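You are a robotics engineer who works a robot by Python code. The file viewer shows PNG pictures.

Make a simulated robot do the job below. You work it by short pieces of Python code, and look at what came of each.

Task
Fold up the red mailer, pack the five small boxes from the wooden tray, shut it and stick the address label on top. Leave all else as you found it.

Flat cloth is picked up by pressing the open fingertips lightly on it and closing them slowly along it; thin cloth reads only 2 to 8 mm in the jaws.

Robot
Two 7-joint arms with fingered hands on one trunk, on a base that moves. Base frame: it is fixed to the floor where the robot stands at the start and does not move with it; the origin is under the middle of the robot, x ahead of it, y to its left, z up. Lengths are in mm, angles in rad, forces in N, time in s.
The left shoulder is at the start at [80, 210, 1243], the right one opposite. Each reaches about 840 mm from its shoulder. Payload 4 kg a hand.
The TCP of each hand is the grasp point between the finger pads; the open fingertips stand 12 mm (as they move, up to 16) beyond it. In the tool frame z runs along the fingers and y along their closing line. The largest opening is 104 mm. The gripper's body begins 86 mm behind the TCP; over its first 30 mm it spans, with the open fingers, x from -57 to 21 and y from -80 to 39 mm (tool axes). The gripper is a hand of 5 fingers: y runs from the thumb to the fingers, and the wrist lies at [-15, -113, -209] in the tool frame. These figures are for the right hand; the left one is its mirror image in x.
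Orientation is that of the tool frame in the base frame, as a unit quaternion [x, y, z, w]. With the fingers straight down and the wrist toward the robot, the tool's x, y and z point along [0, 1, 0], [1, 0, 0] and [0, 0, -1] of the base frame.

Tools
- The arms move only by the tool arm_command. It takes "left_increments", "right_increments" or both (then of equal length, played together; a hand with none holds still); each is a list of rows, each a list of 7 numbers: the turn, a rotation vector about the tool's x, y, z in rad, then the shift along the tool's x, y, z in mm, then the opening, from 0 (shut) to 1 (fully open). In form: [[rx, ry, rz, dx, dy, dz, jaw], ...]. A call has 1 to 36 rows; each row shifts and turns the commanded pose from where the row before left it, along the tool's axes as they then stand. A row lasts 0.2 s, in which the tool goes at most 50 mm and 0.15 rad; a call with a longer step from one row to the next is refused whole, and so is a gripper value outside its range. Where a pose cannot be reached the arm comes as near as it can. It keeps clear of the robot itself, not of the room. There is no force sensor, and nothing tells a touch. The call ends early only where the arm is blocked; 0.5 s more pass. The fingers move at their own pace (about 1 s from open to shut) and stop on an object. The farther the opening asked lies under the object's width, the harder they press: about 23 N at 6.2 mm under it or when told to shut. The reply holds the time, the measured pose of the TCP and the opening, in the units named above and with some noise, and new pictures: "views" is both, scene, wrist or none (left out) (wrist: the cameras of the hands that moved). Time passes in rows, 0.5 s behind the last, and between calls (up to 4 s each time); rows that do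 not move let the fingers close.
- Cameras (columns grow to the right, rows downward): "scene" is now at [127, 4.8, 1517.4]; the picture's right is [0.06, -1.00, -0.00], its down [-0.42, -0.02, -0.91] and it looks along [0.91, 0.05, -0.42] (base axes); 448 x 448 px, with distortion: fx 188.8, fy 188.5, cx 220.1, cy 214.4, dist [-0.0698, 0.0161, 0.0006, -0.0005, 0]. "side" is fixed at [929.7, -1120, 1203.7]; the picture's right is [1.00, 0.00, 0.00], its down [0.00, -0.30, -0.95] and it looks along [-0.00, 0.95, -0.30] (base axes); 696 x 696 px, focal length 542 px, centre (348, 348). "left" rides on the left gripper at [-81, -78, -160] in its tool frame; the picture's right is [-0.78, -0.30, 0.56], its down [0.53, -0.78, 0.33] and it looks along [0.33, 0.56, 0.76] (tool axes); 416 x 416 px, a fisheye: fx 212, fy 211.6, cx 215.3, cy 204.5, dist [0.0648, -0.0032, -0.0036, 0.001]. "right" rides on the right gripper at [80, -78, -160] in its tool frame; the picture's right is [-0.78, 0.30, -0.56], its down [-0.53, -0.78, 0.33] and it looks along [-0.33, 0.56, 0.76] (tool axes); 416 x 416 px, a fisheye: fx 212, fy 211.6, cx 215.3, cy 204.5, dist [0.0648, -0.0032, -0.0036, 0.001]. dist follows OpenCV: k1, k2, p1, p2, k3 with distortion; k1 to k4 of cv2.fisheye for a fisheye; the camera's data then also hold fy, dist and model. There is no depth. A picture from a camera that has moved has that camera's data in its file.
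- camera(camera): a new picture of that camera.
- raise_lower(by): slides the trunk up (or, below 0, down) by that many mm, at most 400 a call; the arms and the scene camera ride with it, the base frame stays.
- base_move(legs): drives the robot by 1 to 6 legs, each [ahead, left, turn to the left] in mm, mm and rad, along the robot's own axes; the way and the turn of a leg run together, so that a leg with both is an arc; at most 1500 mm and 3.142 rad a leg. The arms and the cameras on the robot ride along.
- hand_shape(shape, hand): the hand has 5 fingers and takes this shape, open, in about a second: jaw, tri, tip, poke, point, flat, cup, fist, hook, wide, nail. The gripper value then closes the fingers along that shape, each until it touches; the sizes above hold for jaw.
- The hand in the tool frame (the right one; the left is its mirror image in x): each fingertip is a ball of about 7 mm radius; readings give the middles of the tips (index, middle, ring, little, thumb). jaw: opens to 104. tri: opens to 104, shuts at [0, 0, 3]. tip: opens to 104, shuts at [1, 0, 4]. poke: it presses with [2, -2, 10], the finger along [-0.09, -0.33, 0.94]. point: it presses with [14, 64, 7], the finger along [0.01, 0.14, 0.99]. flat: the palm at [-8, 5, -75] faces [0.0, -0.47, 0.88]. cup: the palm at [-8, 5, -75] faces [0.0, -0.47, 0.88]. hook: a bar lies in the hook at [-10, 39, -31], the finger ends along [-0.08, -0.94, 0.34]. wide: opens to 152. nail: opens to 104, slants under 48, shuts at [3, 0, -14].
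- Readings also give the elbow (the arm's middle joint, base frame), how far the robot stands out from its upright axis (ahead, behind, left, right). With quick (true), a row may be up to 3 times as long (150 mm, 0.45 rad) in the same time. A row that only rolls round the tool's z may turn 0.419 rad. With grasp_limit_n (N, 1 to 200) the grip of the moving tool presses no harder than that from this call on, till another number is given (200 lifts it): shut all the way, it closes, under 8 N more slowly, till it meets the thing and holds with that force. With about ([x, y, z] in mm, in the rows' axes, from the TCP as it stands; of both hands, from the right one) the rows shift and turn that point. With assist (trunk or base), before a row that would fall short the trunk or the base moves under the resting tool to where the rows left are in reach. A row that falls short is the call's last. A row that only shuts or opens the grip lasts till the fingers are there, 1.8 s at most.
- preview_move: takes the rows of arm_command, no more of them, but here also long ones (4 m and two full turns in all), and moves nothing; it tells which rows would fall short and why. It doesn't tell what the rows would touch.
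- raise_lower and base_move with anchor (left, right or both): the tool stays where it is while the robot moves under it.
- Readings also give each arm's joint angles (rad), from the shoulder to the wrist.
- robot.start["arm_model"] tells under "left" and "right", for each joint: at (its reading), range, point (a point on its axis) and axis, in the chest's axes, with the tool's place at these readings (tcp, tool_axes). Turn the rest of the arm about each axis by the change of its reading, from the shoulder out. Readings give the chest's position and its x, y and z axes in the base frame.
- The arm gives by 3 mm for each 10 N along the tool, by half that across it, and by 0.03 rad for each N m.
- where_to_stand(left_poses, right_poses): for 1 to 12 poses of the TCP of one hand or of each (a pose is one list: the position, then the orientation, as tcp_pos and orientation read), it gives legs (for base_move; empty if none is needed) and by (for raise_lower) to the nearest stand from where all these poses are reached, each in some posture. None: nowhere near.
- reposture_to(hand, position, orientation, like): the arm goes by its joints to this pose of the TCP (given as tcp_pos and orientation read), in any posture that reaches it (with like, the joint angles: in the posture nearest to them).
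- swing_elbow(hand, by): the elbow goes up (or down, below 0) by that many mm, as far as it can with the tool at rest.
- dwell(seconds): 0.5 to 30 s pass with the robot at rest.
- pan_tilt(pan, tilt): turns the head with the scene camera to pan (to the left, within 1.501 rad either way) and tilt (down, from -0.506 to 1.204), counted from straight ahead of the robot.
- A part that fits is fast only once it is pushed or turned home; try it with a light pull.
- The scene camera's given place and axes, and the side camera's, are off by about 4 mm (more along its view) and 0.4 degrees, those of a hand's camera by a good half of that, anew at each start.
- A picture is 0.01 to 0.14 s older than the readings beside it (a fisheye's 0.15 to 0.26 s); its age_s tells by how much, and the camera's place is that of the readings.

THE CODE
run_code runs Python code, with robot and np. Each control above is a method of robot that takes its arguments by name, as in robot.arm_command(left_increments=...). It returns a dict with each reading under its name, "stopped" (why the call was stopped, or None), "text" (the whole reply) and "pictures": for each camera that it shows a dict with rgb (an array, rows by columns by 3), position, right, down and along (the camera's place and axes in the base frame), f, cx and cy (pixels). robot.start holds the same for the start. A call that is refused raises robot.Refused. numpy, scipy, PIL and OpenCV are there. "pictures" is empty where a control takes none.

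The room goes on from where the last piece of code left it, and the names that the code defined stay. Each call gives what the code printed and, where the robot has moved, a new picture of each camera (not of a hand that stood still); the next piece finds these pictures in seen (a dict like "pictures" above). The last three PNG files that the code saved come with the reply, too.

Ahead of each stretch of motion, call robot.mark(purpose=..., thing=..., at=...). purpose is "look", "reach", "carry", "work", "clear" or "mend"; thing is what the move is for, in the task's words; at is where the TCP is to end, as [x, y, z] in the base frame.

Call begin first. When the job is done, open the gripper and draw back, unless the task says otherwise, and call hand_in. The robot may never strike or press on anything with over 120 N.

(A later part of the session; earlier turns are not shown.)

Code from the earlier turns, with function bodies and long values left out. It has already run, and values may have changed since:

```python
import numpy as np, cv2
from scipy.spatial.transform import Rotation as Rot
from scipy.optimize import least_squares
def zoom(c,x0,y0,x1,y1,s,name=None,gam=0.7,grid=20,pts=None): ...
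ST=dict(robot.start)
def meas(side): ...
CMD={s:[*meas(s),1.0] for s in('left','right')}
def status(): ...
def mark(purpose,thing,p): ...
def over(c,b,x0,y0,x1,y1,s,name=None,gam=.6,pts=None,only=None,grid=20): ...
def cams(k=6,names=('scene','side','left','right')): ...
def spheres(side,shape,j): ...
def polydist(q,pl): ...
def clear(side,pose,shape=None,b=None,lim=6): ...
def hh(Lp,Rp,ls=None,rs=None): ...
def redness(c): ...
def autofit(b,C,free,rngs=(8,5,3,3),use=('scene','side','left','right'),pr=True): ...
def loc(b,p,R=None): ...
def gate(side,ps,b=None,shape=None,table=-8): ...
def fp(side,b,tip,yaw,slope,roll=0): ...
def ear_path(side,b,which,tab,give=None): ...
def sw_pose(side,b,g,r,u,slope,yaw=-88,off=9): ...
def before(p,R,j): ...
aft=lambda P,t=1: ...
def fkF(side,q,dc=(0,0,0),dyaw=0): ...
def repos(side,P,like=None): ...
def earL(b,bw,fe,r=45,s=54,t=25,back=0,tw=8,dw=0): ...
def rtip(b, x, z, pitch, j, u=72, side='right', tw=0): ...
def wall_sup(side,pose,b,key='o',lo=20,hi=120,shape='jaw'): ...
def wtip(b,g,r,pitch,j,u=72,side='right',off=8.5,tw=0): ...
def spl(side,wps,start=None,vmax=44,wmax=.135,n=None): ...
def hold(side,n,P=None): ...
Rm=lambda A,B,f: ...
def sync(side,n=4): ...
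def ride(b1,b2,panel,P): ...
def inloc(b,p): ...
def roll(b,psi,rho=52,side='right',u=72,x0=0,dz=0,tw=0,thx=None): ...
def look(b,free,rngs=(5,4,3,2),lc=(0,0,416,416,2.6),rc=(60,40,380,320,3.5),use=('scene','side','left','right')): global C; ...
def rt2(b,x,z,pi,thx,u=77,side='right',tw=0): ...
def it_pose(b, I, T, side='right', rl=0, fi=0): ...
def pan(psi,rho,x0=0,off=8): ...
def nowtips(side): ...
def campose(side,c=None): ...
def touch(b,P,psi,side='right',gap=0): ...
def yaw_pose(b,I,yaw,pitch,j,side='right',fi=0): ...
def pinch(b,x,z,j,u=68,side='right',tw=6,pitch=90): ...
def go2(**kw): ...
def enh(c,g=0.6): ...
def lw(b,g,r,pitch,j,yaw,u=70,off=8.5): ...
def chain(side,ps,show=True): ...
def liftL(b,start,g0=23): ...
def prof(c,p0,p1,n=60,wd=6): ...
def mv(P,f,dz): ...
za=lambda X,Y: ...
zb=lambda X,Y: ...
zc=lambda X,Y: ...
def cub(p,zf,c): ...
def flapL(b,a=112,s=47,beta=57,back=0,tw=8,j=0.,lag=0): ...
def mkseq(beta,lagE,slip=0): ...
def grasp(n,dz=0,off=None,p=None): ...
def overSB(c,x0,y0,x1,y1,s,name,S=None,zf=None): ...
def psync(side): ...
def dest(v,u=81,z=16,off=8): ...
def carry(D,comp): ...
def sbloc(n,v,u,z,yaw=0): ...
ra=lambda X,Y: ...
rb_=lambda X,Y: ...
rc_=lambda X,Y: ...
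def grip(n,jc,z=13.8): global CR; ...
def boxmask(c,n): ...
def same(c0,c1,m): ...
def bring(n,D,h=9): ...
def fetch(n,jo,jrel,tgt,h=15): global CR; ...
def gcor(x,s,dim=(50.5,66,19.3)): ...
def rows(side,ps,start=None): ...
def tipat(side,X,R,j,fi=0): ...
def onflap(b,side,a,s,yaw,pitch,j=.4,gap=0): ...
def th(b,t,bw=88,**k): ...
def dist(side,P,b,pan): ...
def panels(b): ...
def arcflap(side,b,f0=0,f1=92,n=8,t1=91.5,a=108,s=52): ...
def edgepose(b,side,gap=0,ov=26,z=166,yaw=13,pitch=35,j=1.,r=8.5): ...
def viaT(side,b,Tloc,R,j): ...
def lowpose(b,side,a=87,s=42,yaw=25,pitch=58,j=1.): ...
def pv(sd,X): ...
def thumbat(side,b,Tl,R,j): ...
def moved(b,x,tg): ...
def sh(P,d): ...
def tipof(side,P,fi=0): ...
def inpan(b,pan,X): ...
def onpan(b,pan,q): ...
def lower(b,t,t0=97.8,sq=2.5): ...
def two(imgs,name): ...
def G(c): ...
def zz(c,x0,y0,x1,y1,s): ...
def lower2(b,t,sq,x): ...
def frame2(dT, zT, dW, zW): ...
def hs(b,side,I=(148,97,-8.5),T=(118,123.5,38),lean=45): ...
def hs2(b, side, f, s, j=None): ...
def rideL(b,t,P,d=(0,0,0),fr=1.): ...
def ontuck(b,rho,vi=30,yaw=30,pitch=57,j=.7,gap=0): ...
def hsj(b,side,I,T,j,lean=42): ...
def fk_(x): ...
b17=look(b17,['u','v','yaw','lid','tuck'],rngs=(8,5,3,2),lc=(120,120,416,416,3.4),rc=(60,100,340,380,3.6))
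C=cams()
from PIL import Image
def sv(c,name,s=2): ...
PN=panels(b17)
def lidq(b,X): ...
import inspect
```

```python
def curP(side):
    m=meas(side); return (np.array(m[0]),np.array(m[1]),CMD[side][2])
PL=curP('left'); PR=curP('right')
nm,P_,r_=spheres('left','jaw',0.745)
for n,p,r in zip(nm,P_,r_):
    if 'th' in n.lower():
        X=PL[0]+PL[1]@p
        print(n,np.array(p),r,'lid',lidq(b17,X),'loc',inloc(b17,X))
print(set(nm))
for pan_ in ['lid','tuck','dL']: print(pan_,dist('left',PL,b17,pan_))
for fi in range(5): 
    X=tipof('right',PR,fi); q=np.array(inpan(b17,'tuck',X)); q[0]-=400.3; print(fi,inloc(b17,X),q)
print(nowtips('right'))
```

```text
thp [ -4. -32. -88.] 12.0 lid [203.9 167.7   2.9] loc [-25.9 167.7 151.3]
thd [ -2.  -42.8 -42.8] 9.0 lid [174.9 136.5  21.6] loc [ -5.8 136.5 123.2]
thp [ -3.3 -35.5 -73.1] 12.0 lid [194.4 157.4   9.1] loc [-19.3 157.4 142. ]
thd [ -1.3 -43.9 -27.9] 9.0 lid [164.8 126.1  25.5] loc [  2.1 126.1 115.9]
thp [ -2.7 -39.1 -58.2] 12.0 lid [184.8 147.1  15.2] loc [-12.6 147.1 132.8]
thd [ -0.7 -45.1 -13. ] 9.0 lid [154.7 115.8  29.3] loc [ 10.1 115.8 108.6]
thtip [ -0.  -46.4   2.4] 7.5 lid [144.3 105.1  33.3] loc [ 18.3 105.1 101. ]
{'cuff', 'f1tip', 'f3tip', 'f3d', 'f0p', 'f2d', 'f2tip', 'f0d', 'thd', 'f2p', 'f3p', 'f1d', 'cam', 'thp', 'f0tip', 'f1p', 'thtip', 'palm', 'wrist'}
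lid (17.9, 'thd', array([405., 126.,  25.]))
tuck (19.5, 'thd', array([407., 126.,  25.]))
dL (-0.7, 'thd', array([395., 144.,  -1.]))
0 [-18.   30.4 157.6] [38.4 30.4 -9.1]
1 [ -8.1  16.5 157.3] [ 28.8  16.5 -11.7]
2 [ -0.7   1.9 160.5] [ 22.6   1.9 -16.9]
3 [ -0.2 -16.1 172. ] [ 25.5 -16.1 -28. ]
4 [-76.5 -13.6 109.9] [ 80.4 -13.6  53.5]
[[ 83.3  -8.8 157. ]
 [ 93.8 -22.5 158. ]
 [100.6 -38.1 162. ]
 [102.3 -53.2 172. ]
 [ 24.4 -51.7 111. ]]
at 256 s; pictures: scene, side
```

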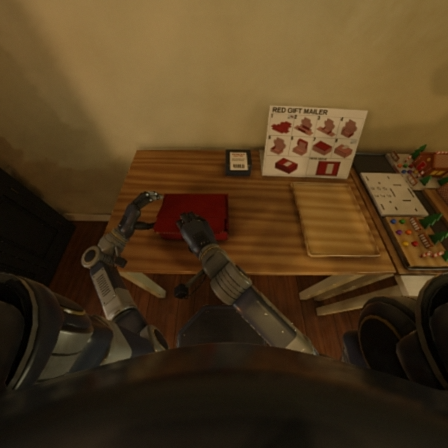

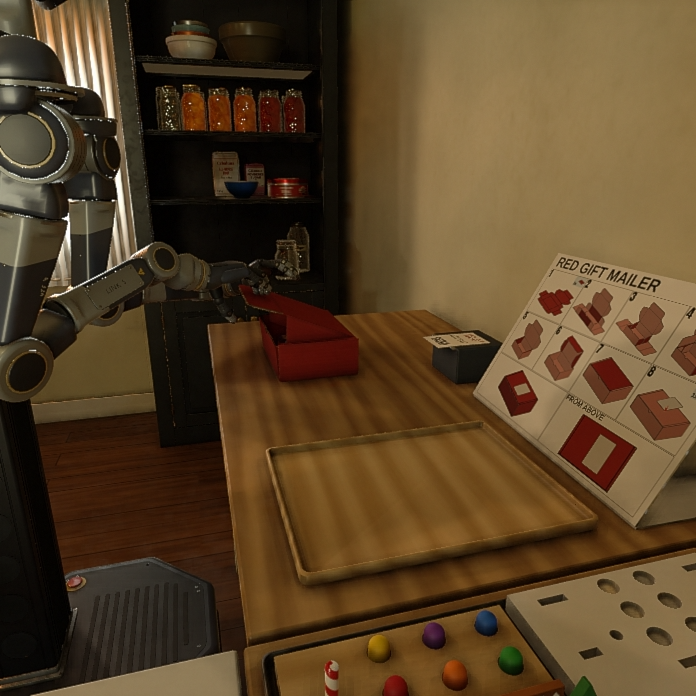

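```python
from scipy.optimize import fsolve
psync('left'); psync('right')
RL0=CMD['left'][1].copy(); jL=CMD['left'][2]
AX=np.array([[0,-46.4,2.4],[-0.7,-45.1,-13],[-1.3,-43.9,-27.9],[-2,-42.8,-42.8],[-2.7,-39.1,-58.2]]); AR=np.array([7.5,9,9,9,12])
ss=np.linspace(0,4,41); AXd=np.c_[[np.interp(ss,range(5),AX[:,i]) for i in range(3)]].T; ARd=np.interp(ss,range(5),AR)
def tdist(P,b,pn,PN=None):
    M,pl=(PN or panels(b))[pn]
    X=P[0]+AXd@P[1].T; q=(X-M[:3,3])@M[:3,:3]
    d=np.hypot(polydist(q[:,:2],np.array(pl)),q[:,2])-ARd-1.5
    return d.min()
def seat(b,c1=2.5,c2=0.,vt=99,R=None):
    R=RL0 if R is None else R; PN=panels(b)
    def mk(x): 
        X=onpan(b,'lid',(240.3+x[0],vt,x[1])); return (np.array(X)-R@AX[0],R,jL)
    def f(x):
        P=mk(x); return [tdist(P,b,'dL',PN)-c1,min(tdist(P,b,'lid',PN),tdist(P,b,'tuck',PN))-c2]
    r=least_squares(f,[148,20+b['tuck']/5],diff_step=1e-3)
    return mk(r.x),r.x,r.fun
for t,ta in [(22,5),(26,5),(32,5),(38,5),(38,30),(38,50),(38,70),(38,80)]:
    bb=th(b17,t,bw=89,tuck=ta); P,x,f=seat(bb); print(t,ta,x,f,inloc(b17,P[0]+P[1]@AX[0]))
print(CMD['left'][0],inloc(b17,CMD['left'][0]+RL0@AX[0]))
for t,ta,rho in [(21.7,5,38),(30,5,47),(39,5,55),(38,30,55),(38,50,55),(38,70,55),(38,90,55),(36,105,55)]:
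    bb=th(b17,t,bw=89,tuck=ta); P=ontuck(bb,rho); 
    qs=[np.array(inpan(bb,'tuck',tipof('right',P,i)))-[400.3,0,0] for i in range(4)]
    print(t,ta,P[0],inloc(b17,tipof('right',P,0)),qs,dist('right',P,bb,'tuck')[:2],dist('right',P,bb,'lid')[:2])
```

```text
22 5 [152.6  15.9] [0. 0.] [ 17.2  99.  121. ]
26 5 [152.6  14.9] [-0.  0.] [ 21.  99. 132.]
32 5 [152.5  13.4] [0. 0.] [ 28.2  99.  147.9]
38 5 [152.5  12.1] [0. 0.] [ 37.   99.  162.9]
38 30 [151.1  16.3] [0. 0.] [ 35.5  99.  158.6]
38 50 [149.   22.4] [-0. -0.] [ 33.4  99.  152.6]
38 70 [145.1  33.8] [0. 0.] [ 29.5  99.  141.2]
38 80 [141.4  44.7] [-0. -0.] [ 25.6  99.  130.3]
[144.7  67.  139.9] [ 18.  105.1 101.2]
21.7 5 [ 44.3 -32.5 138.6] [-26.6  30.  159.3] [array([47. , 30. , -8.5]), array([ 38. ,  15.7, -10.9]), array([ 32.4,   0.8, -16.1]), array([ 36. , -17.1, -27.2])] (0.0, 'f0tip') (27.7, 'f2tip')
30 5 [ 50.2 -32.5 169. ] [-20.6  30.  189.7] [array([55.5, 30. , -8.5]), array([ 47. ,  15.7, -12.2]), array([ 42.2,   0.8, -18.1]), array([ 47.4, -17.1, -28.6])] (0.0, 'f0tip') (37.4, 'f2tip')
39 5 [ 63.8 -32.5 200.7] [ -7.   30.  221.4] [array([62.8, 30. , -8.5]), array([ 55. ,  15.7, -13.5]), array([ 51.2,   0.8, -20.1]), array([ 57.9, -17.1, -29.6])] (0.0, 'f0tip') (46.5, 'f2tip')
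38 30 [ 47.  -32.5 173.7] [-23.9  30.  194.4] [array([64.2, 30. , -8.5]), array([55. , 15.7, -9.6]), array([ 48.7,   0.8, -13.8]), array([ 50.5, -17.1, -25.3])] (-0.0, 'f0tip') (42.1, 'f2tip')
38 50 [ 44.6 -32.5 153.4] [-26.3  30.  174.1] [array([ 64. ,  30. , -10.7]), array([55. , 15.7, -8.5]), array([ 47.6,   0.8, -10.3]), array([ 45.4, -17.1, -21.8])] (0.0, 'f1tip') (40.2, 'f2tip')
38 70 [ 48.6 -32.5 135.3] [-22.3  30.  156. ] [array([ 62.7,  30. , -14.4]), array([55. , 15.7, -9.3]), array([47.4,  0.8, -8.5]), array([ 41.4, -17.1, -18.5])] (0.0, 'f2tip') (36.9, 'f3tip')
38 90 [ 56.9 -32.5 120.5] [-13.9  30.  141.2] [array([ 60.5,  30. , -19.3]), array([ 55. ,  15.7, -11.8]), array([48.2,  0.8, -8.5]), array([ 39.1, -17.1, -15.9])] (-0.0, 'f2tip') (32.3, 'f3d')
36 105 [ 64.3 -32.5 105.7] [ -6.6  30.  126.3] [array([ 58.1,  30. , -22.4]), array([ 55. ,  15.7, -13.7]), array([49.4,  0.8, -8.5]), array([ 38.6, -17.1, -12.9])] (0.0, 'f2tip') (25.6, 'f3d')
at 256 s; pictures: none, as the robot has not moved
```

```python
def B(t,ta,b=None): return th(b or b17,t,bw=89,tuck=ta)
P0=(CMD['left'][0]+loc(b17,(0,0,0))*0+np.array([-2.5,-3,3]),RL0,jL)
Lw=[P0]+[seat(B(t,5))[0] for t in (22,27,32.5,38)]
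Rw=[ontuck(B(27,5),40,gap=0.5),ontuck(B(33,5),47,gap=0.5),ontuck(B(38.5,6),52,gap=0)]
Lp=spl('left',Lw,n=9); Rp=spl('right',Rw,n=8); Rp=Rp+[Rp[-1]]
for l,r_ in zip(Lp,Rp): print(inloc(b17,l[0]+l[1]@AX[0]),inloc(b17,tipof('right',r_,0)))
print(hh(Lp,Rp))
print(pv('left',Lp)); print(pv('right',Rp))
```

```text
[ 15.6 101.2 106.6] [-19.4  30.5 164.7]
[ 16.2  99.6 114. ] [-19.8  30.3 172.5]
[ 17.3  99.  121.6] [-19.6  30.  180.4]
[ 19.6  99.  128.9] [-18.   30.  188.1]
[ 22.6  99.  135.9] [-15.5  30.  195.6]
[ 25.7  99.  142.9] [-12.9  30.  203.1]
[ 29.2  99.  149.8] [-10.   30.  210.4]
[ 32.9  99.  156.4] [ -6.6  30.  217.5]
[ 37.   99.  162.9] [ -6.6  30.  217.5]
hand-hand (83, 2, 'thd', 'f0tip')
None
every row is in reach
every row is in reach
at 256 s; pictures: scene, side
```

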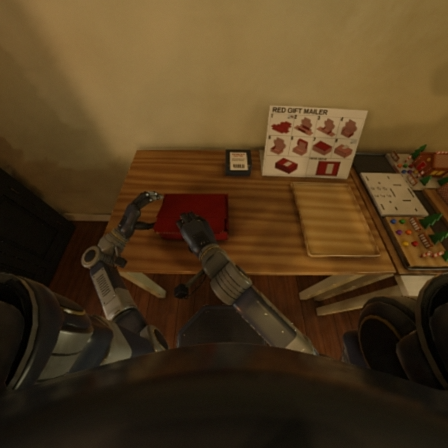

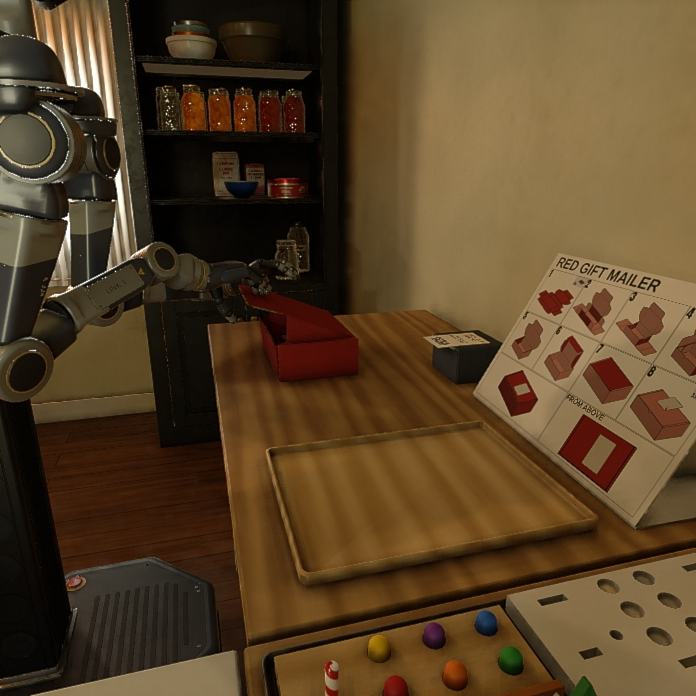

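```python
mark('work','lid of the red mailer',Lp[-1][0])
go2(L=Lp,R=Rp)
status()
b18=look(B(38,6),['u','v','yaw','lid','tuck'])
print({k:round(b18[k],1) for k in ['u','v','yaw','lid','tuck']})
```

```text
t 257.9
left p [165.7  60.5 200. ] err [ 2.  -0.3 -1.6] rot [-0.  -0.1  0.1] w 77.1 jaw q [1.129, -0.01, -0.515, 1.667, 1.71, -1.257, -1.107] el [-250.   54.  142.]
right p [ 63.4 -32.4 197.5] err [-0.9  0.2  0.7] rot [-0.5 -0.1  0.5] w 71.9 wide q [0.042, 0.04, -1.103, 2.082, -0.592, -1.026, 0.578] el [-227. -367.  140.]
left p [165.7  60.5 200. ] err [ 2.  -0.3 -1.6] rot [-0.  -0.1  0.1] w 77.1 jaw q [1.129, -0.01, -0.515, 1.667, 1.71, -1.257, -1.107] el [-250.   54.  142.]
right p [ 63.4 -32.4 197.5] err [-0.9  0.2  0.7] rot [-0.5 -0.1  0.5] w 71.9 wide q [0.042, 0.04, -1.103, 2.082, -0.592, -1.026, 0.578] el [-227. -367.  140.]
{'u': '101.3±0.2', 'v': '-39.6±0.3', 'yaw': '-0.1±0.1', 'lid': '54.0±0.3', 'tuck': '2.7±1.1'} {'scene': 190, 'side': 192, 'left': 120, 'right': 98} med 0.45
{'u': 101.3, 'v': -39.6, 'yaw': -0.1, 'lid': 54.0, 'tuck': 2.7}
at 258 s; pictures: scene, right, left, side, a.png, b.png, c.png
```

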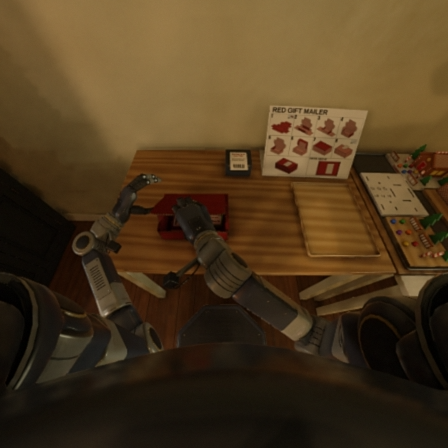

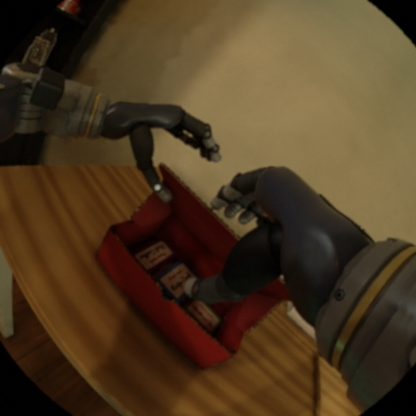

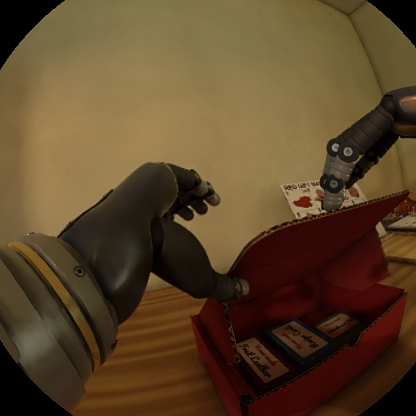

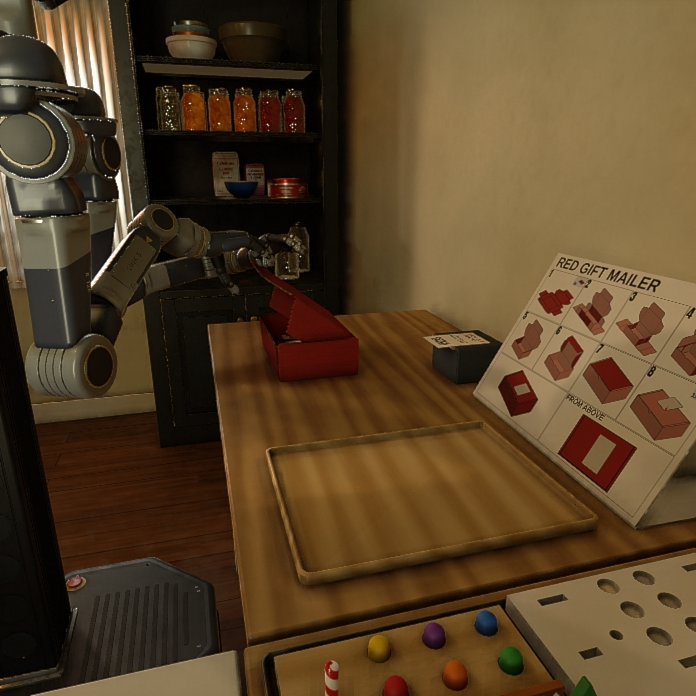

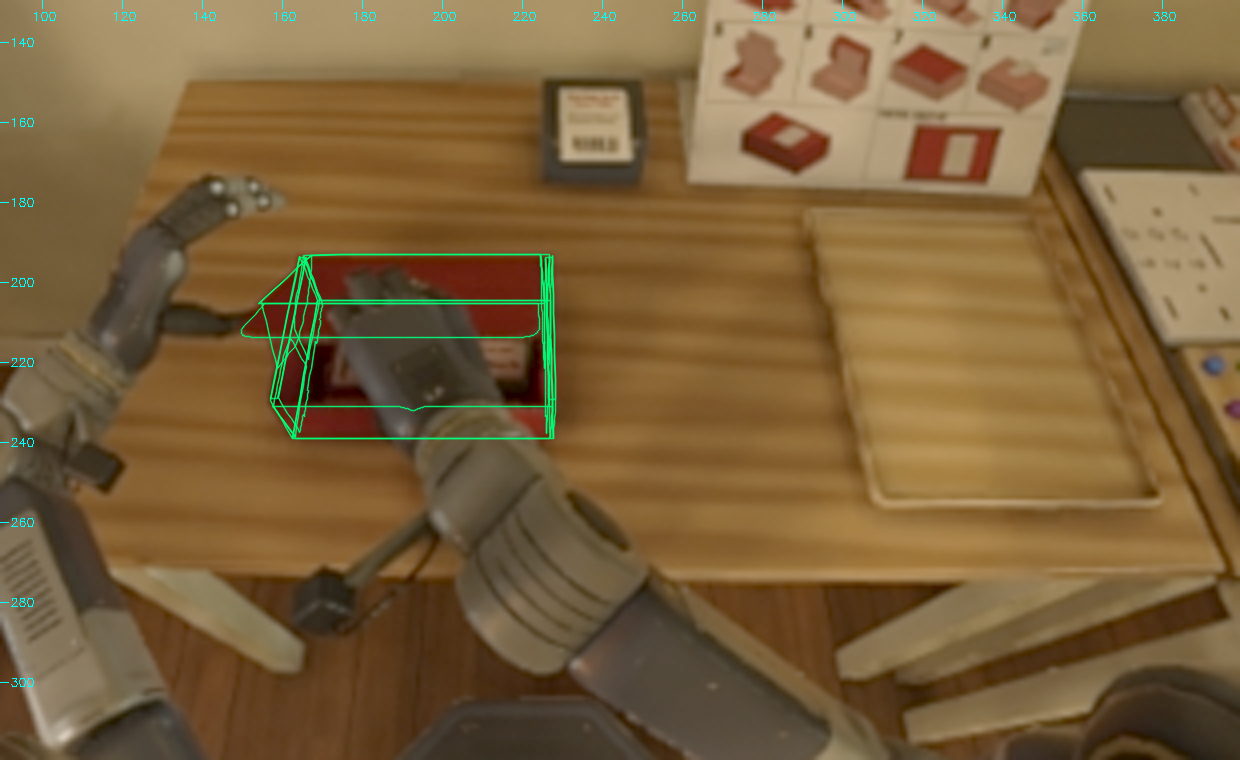

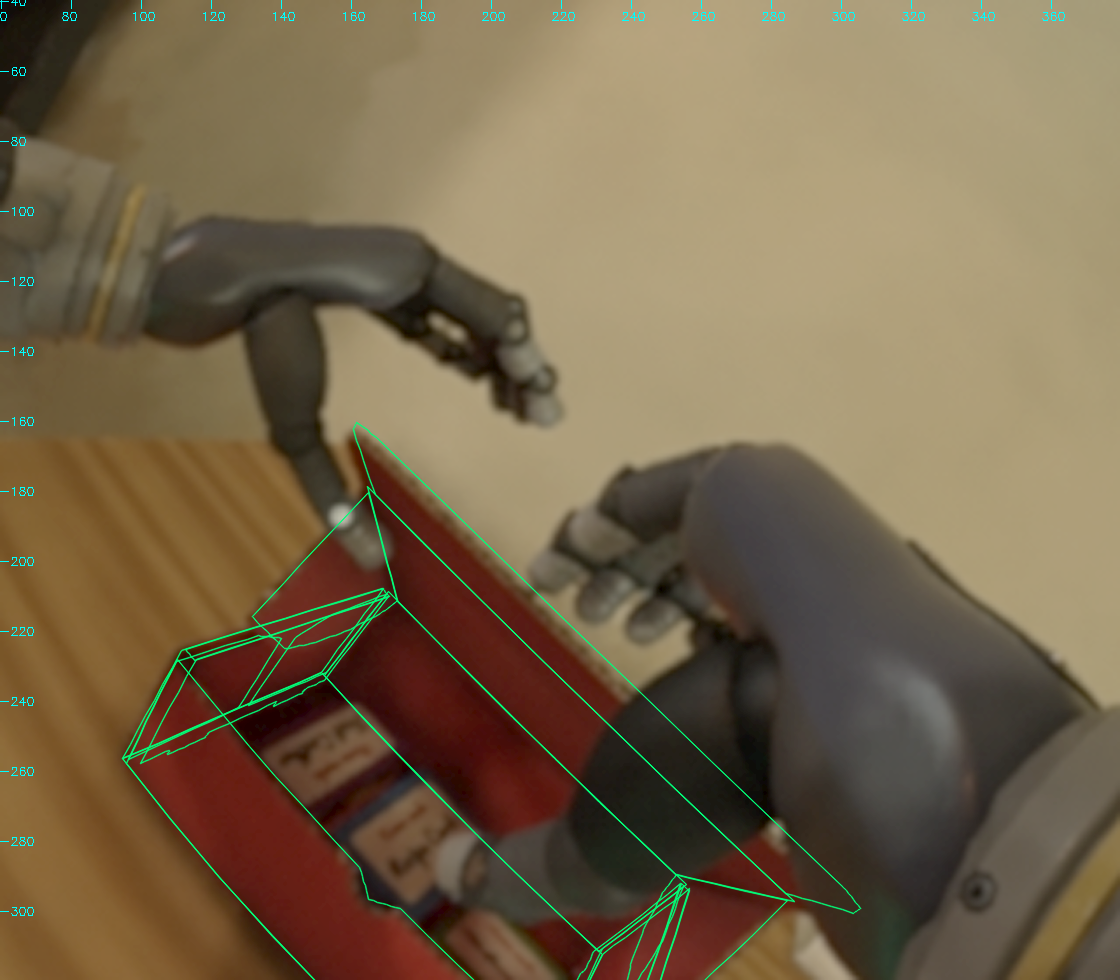

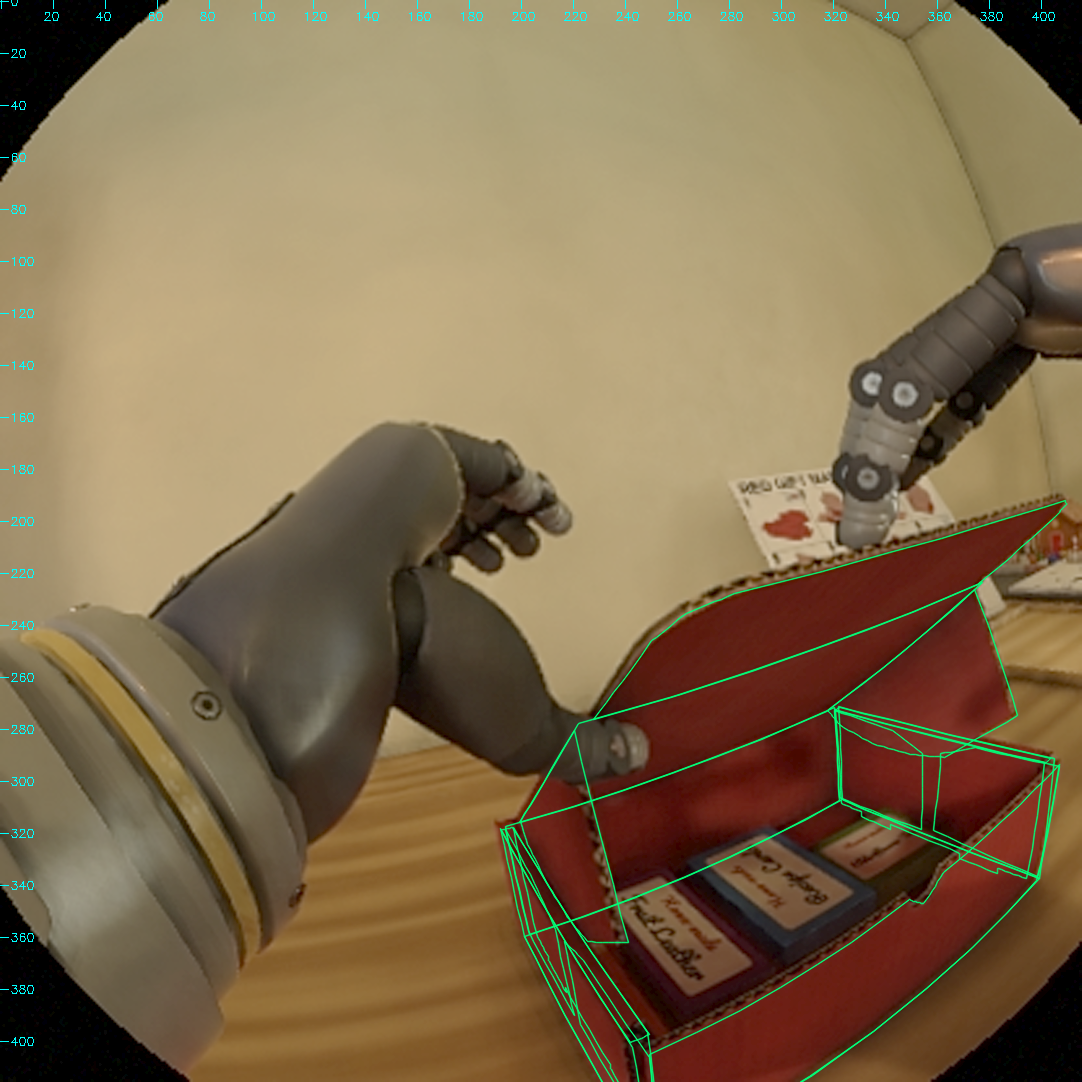

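```python
psync('left'); psync('right')
b18['tuck']=5
tas=[14,24,34,44,53,61,67,72]
Lp=[seat(B(37,ta,b18),c1=2.0,c2=0.8)[0] for ta in tas]
Rp=[ontuck(B(36.5,ta,b18),52+2*i/7) for i,ta in enumerate(tas)]
print(inloc(b18,CMD['left'][0]+CMD['left'][1]@AX[0]),inloc(b18,tipof('right',tuple(CMD['right']),0)))
for l,r_ in zip(Lp,Rp): print(inloc(b18,l[0]+l[1]@AX[0]),inloc(b18,tipof('right',r_,0)))
hh(Lp,Rp)
a1=pv('left',Lp); a2=pv('right',Rp); print(a1,a2)
assert 'every row' in a1 and 'every row' in a2
mark('work','tuck flap of the red mailer',Rp[-1][0])
go2(L=Lp,R=Rp)
b19=look(B(36.5,72,b18),['u','v','yaw','lid','tuck'])
print({k:round(b19[k],1) for k in ['u','v','yaw','lid','tuck']})
```

```text
[ 38.7  99.6 161.3] [ -8.   31.2 218.2]
[ 35.3  99.  158.2] [-16.8  30.  204.7]
[ 34.7  99.  156.5] [-22.1  30.  195.2]
[ 34.   99.  154.2] [-25.4  30.  184.9]
[ 33.   99.  151.3] [-26.8  30.  175.4]
[ 31.9  99.  147.8] [-26.6  30.  167. ]
[ 30.6  99.  143.8] [-25.4  30.  159.5]
[ 29.3  99.  140. ] [-24.2  30.  154.5]
[ 27.9  99.  135.9] [-22.9  30.  150.5]
hand-hand (72, 7, 'thtip', 'f0tip')
every row is in reach every row is in reach
t 259.9
left p [153.9  61.1 173.4] err [-1.1  1.2 -1.2] rot [-0.7  0.   0.6] w 76.4 jaw q [1.143, -0.052, -0.487, 1.607, 1.728, -1.316, -1.208] el [-255.   40.  146.]
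right p [ 48.2 -33.5 133.8] err [-0.4  0.2  4. ] rot [-1.3  0.3  0.3] w 70.8 wide q [0.093, -0.29, -0.984, 1.967, -0.738, -0.621, 0.515] el [-330. -359.  159.]
{'u': '108.4±0.2', 'v': '-39.2±0.4', 'yaw': '-3.6±0.2', 'lid': '67.4±0.2', 'tuck': '23.1±3.1'} {'scene': 220, 'side': 191, 'left': 120, 'right': 90} med 0.43
{'u': 108.4, 'v': -39.2, 'yaw': -3.6, 'lid': 67.4, 'tuck': 23.1}
at 260 s; pictures: scene, right, left, side, a.png, b.png, c.png
```

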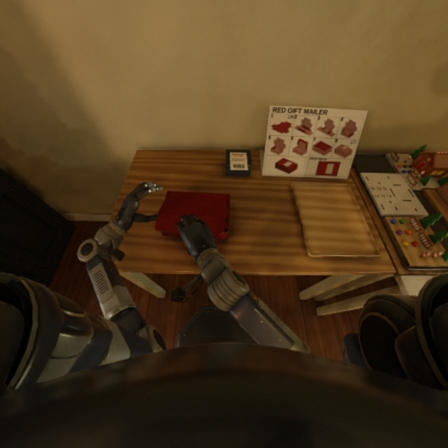

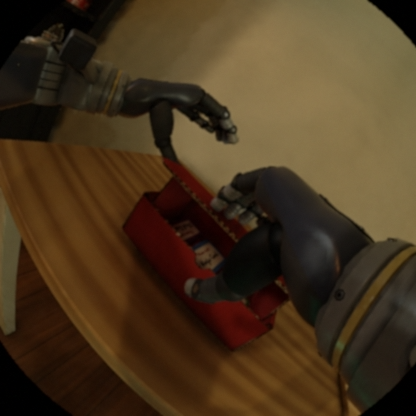

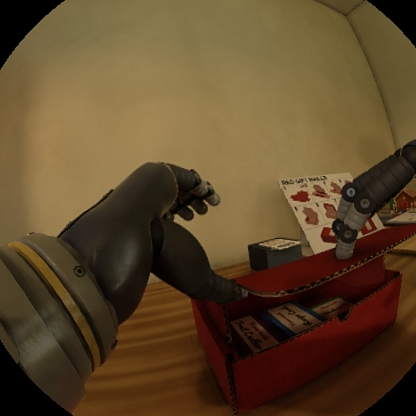

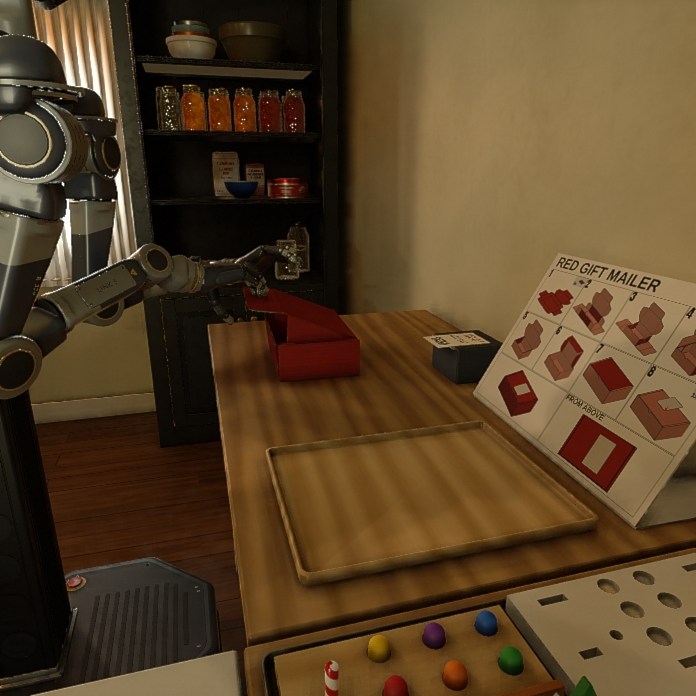

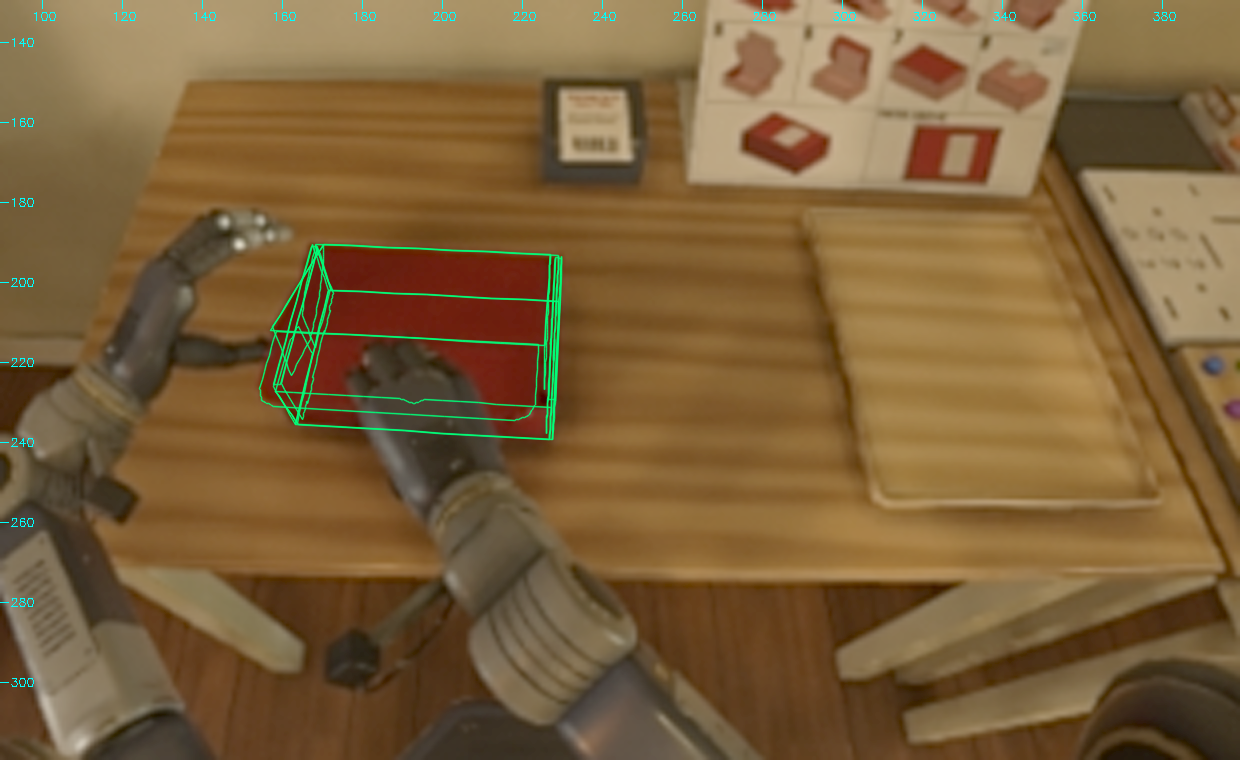

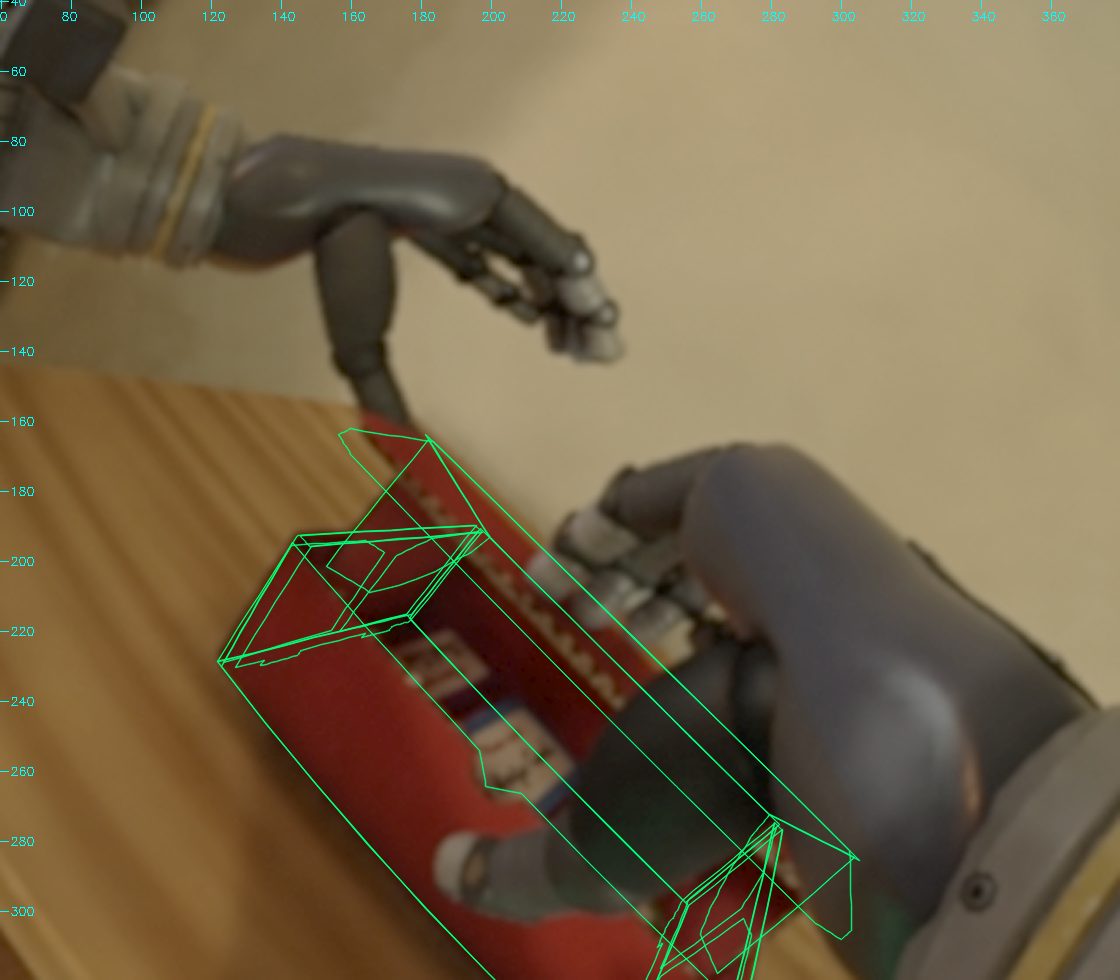

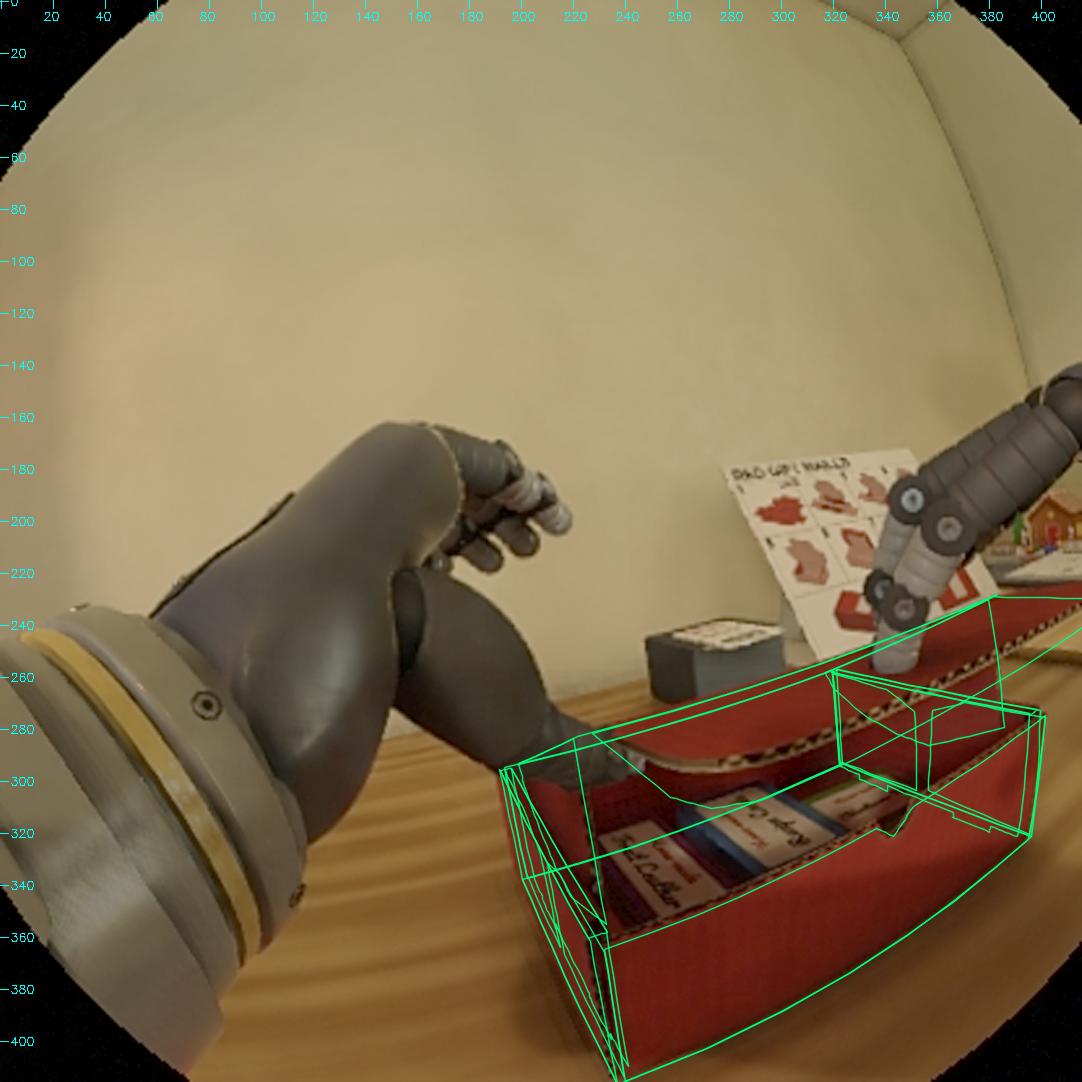

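```python
C=cams()
b19['tuck']=14
b19=autofit(b19,C,['u','v','yaw','lid','tuck'],rngs=(4,3,2))
zoom(C['left'],180,240,300,340,9,name='z_left.png')
zoom(C['scene'],125,180,205,245,13,name='z_scene.png')
over(C['side'],b19,215,235,375,395,6.5,name='o_side.png')
PL=curP('left'); PR=curP('right')
for i in range(5):
    X=PL[0]+PL[1]@AX[i]; print(lidq(b19,X),inloc(b19,X))
for pn in ['lid','tuck','dL']: print(pn,tdist(PL,b19,pn))
print([np.array(inpan(b19,'tuck',tipof('right',PR,i)))-[400.3,0,0] for i in range(4)])
```

```text
{'u': '108.5±0.2', 'v': '-39.3±0.4', 'yaw': '-3.6±0.1', 'lid': '67.4±0.2', 'tuck': '23.0±3.2'} {'scene': 220, 'side': 192, 'left': 120, 'right': 92} med 0.43
[160.2 100.9   9. ] [ 14.2 100.9 134.3]
[171.3 111.    5.6] [  5.3 111.  141.8]
[182.1 121.    2.4] [ -3.2 121.  149.1]
[192.9 130.8  -0.7] [-11.9 130.8 156.3]
[203.6 141.   -6.5] [-19.4 141.  165.8]
lid -0.6936169475974063
tuck -8.786246526489865
dL 6.192143600468739
[array([ 50.6,  27.5, -12.5]), array([ 40.5,  13.8, -12.2]), array([ 32.9,  -0.7, -15.5]), array([ 32.3, -18.8, -26.8])]
at 260 s; pictures: z_left.png, z_scene.png, o_side.png
```

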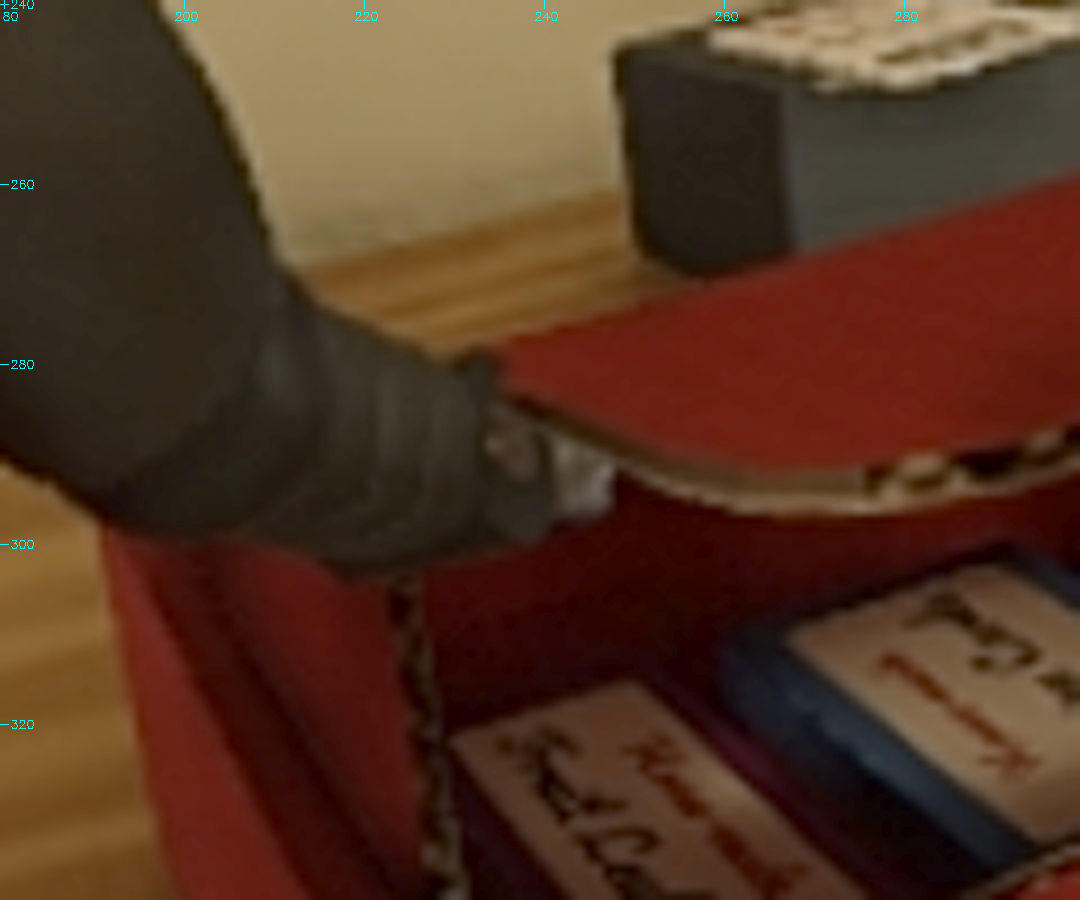

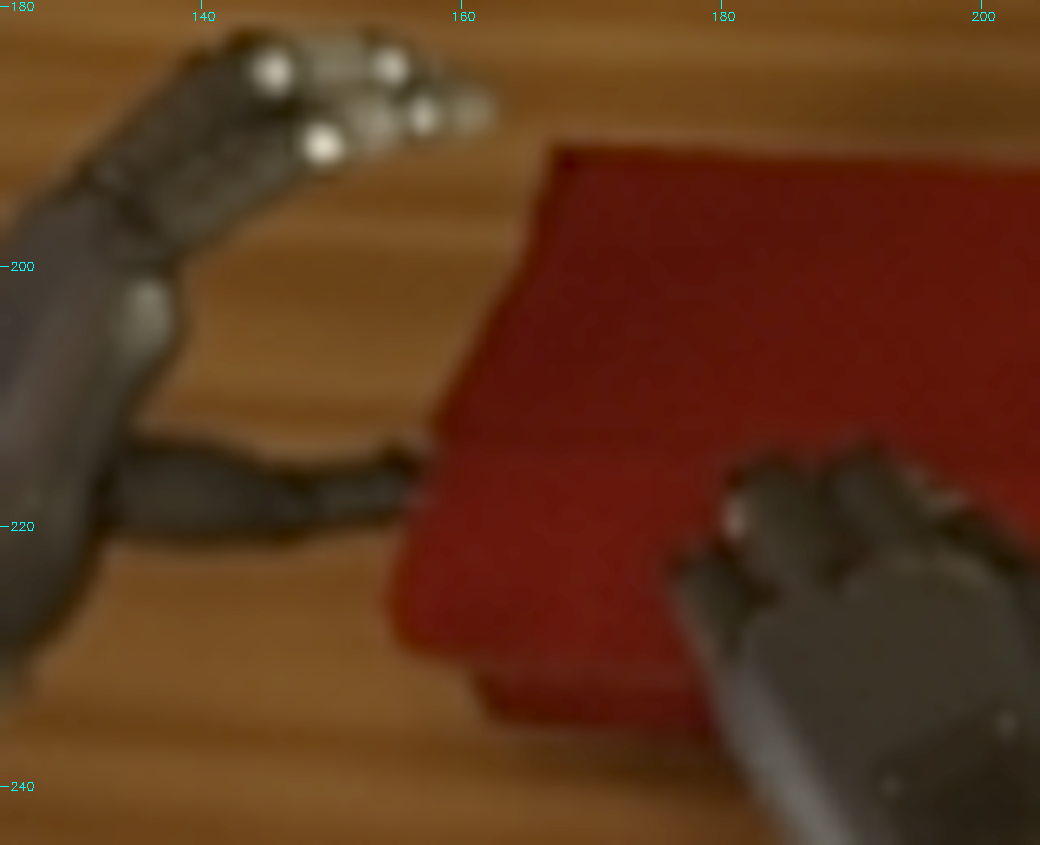

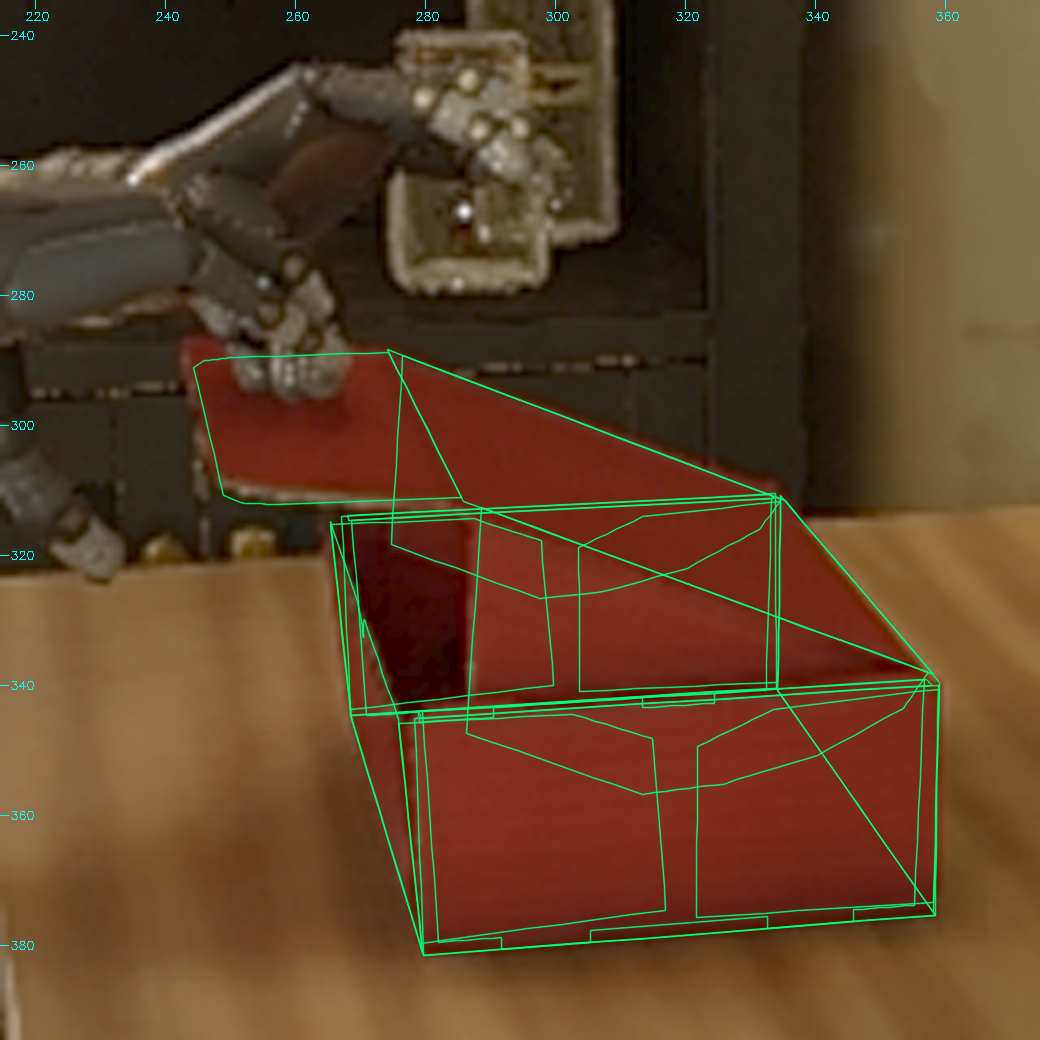

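```python
b19['tuck']=17
def oL(b,side,gam,beta,roll=0):
    g_,be=np.radians(gam),np.radians(beta); s=-1 if side=='left' else 1
    y=np.array([np.sin(g_),0,np.cos(g_)]); z=np.array([np.cos(be)*np.cos(g_),s*np.sin(be),-np.cos(be)*np.sin(g_)])
    R=np.c_[np.cross(y,z),y,z]
    return Rot.from_euler('z',b['yaw'],degrees=True).as_matrix()@R@Rot.from_euler('z',roll,degrees=True).as_matrix()
def lidp(b,a,v,n): return np.array(onpan(b,'lid',(240.3+a,v,n)))
def thumbP(side,X,R,j): return tipat(side,X,R,j,4)
TH=42.5
bU=B(TH,8,b19)
for gam,beta in [(42,45),(38,50),(38,55),(36,60),(36,65)]:
    RG=oL(b19,'left',gam,beta)
    P=thumbP('left',lidp(bU,114,103,84),RG,0.85)
    fing=[lidq(bU,tipof('left',(P[0],P[1],0.67),i)) for i in range(5)]
    print(gam,beta,P[0],'wrist',P[0]+RG@np.array([15,-113,-209]),fing)
    print('   ',clear('left',P,'jaw',bU,lim=14), pv('left',spl('left',[P])))
print(ST.keys())
print([ (j['range']) for j in robot.start['arm_model']['left']['joints']] if 'joints' in robot.start['arm_model']['left'] else robot.start['arm_model']['left'].keys())
```

```text
42 45 [172.1  61.6 133.1] wrist [  4.7 230.7 141. ] [array([118.3,  98. ,  -9.2]), array([105.9, 109.6, -10. ]), array([ 96.9, 123.7, -10.6]), array([ 96.3, 144.8,  -9.4]), array([114. , 102.9,  74.7])]
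    {'lid': ('f0d', 9), 'dL': ('thd', 4), 'sL': ('thtip', 14), 'iL': ('thtip', 14)} every row is in reach
38 50 [169.4  61.9 135.3] wrist [ 13.9 241.7 121.9] [array([125.3,  98.4,  -8.7]), array([111.9, 108.8, -10.3]), array([101.8, 122.1, -11.7]), array([ 99.3, 143. , -10.7]), array([114.6, 102.9,  74.8])]
    {'lid': ('f0d', 7), 'dL': ('thd', 5), 'sL': ('thtip', 14), 'iL': ('thtip', 14)} every row is in reach
38 55 [169.6  62.1 135.2] wrist [ 26.6 251.1 112.4] [array([125.6,  98.7,  -8.7]), array([111.4, 107.9, -10.4]), array([100.2, 120.3, -11.8]), array([ 95.9, 140.9, -11. ]), array([114.6, 102.9,  74.8])]
    {'lid': ('f0d', 8), 'dL': ('thd', 5), 'sL': ('thd', 13), 'iL': ('thd', 13)} every row is in reach
36 60 [168.2  62.2 136.1] wrist [ 39.7 259.1  98.5] [array([129.2,  99.1,  -8.1]), array([114.3, 107. , -10.5]), array([102.2, 118.4, -12.4]), array([ 96. , 138.6, -11.9]), array([115. , 102.9,  74.8])]
    {'lid': ('f0d', 7), 'dL': ('thd', 5), 'sL': ('thd', 12), 'iL': ('thd', 12)} every row is in reach
36 65 [168.4  62.3 136. ] wrist [ 53.9 265.6  88.5] [array([129.5,  99.5,  -8.1]), array([114. , 106.1, -10.5]), array([100.9, 116.4, -12.5]), array([ 93. , 135.9, -12.3]), array([115. , 102.9,  74.8])]
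    {'lid': ('f0d', 7), 'dL': ('thd', 5), 'oL': ('thd', 13), 'sL': ('thd', 12), 'iL': ('thd', 12)} every row is in reach
dict_keys(['stopped', 'text', 'clock', 'left_tcp_pos', 'left_orientation', 'left_width', 'left_shape', 'left_fingertips', 'left_joint angles', 'left_elbow', 'right_tcp_pos', 'right_orientation', 'right_width', 'right_shape', 'right_fingertips', 'right_joint angles', 'right_elbow', 'trunk travel left (down, up)', 'robot x, y, heading', 'stands out', 'chest position', 'chest axes', 'head pan, tilt', 'pictures', 'arm_model', "left joints allow a turn about the tool's z of", "right joints allow a turn about the tool's z of"])
dict_keys(['at', 'range', 'point', 'axis', 'slides', 'tcp', 'tool_axes'])
at 260 s; pictures: scene, side
```

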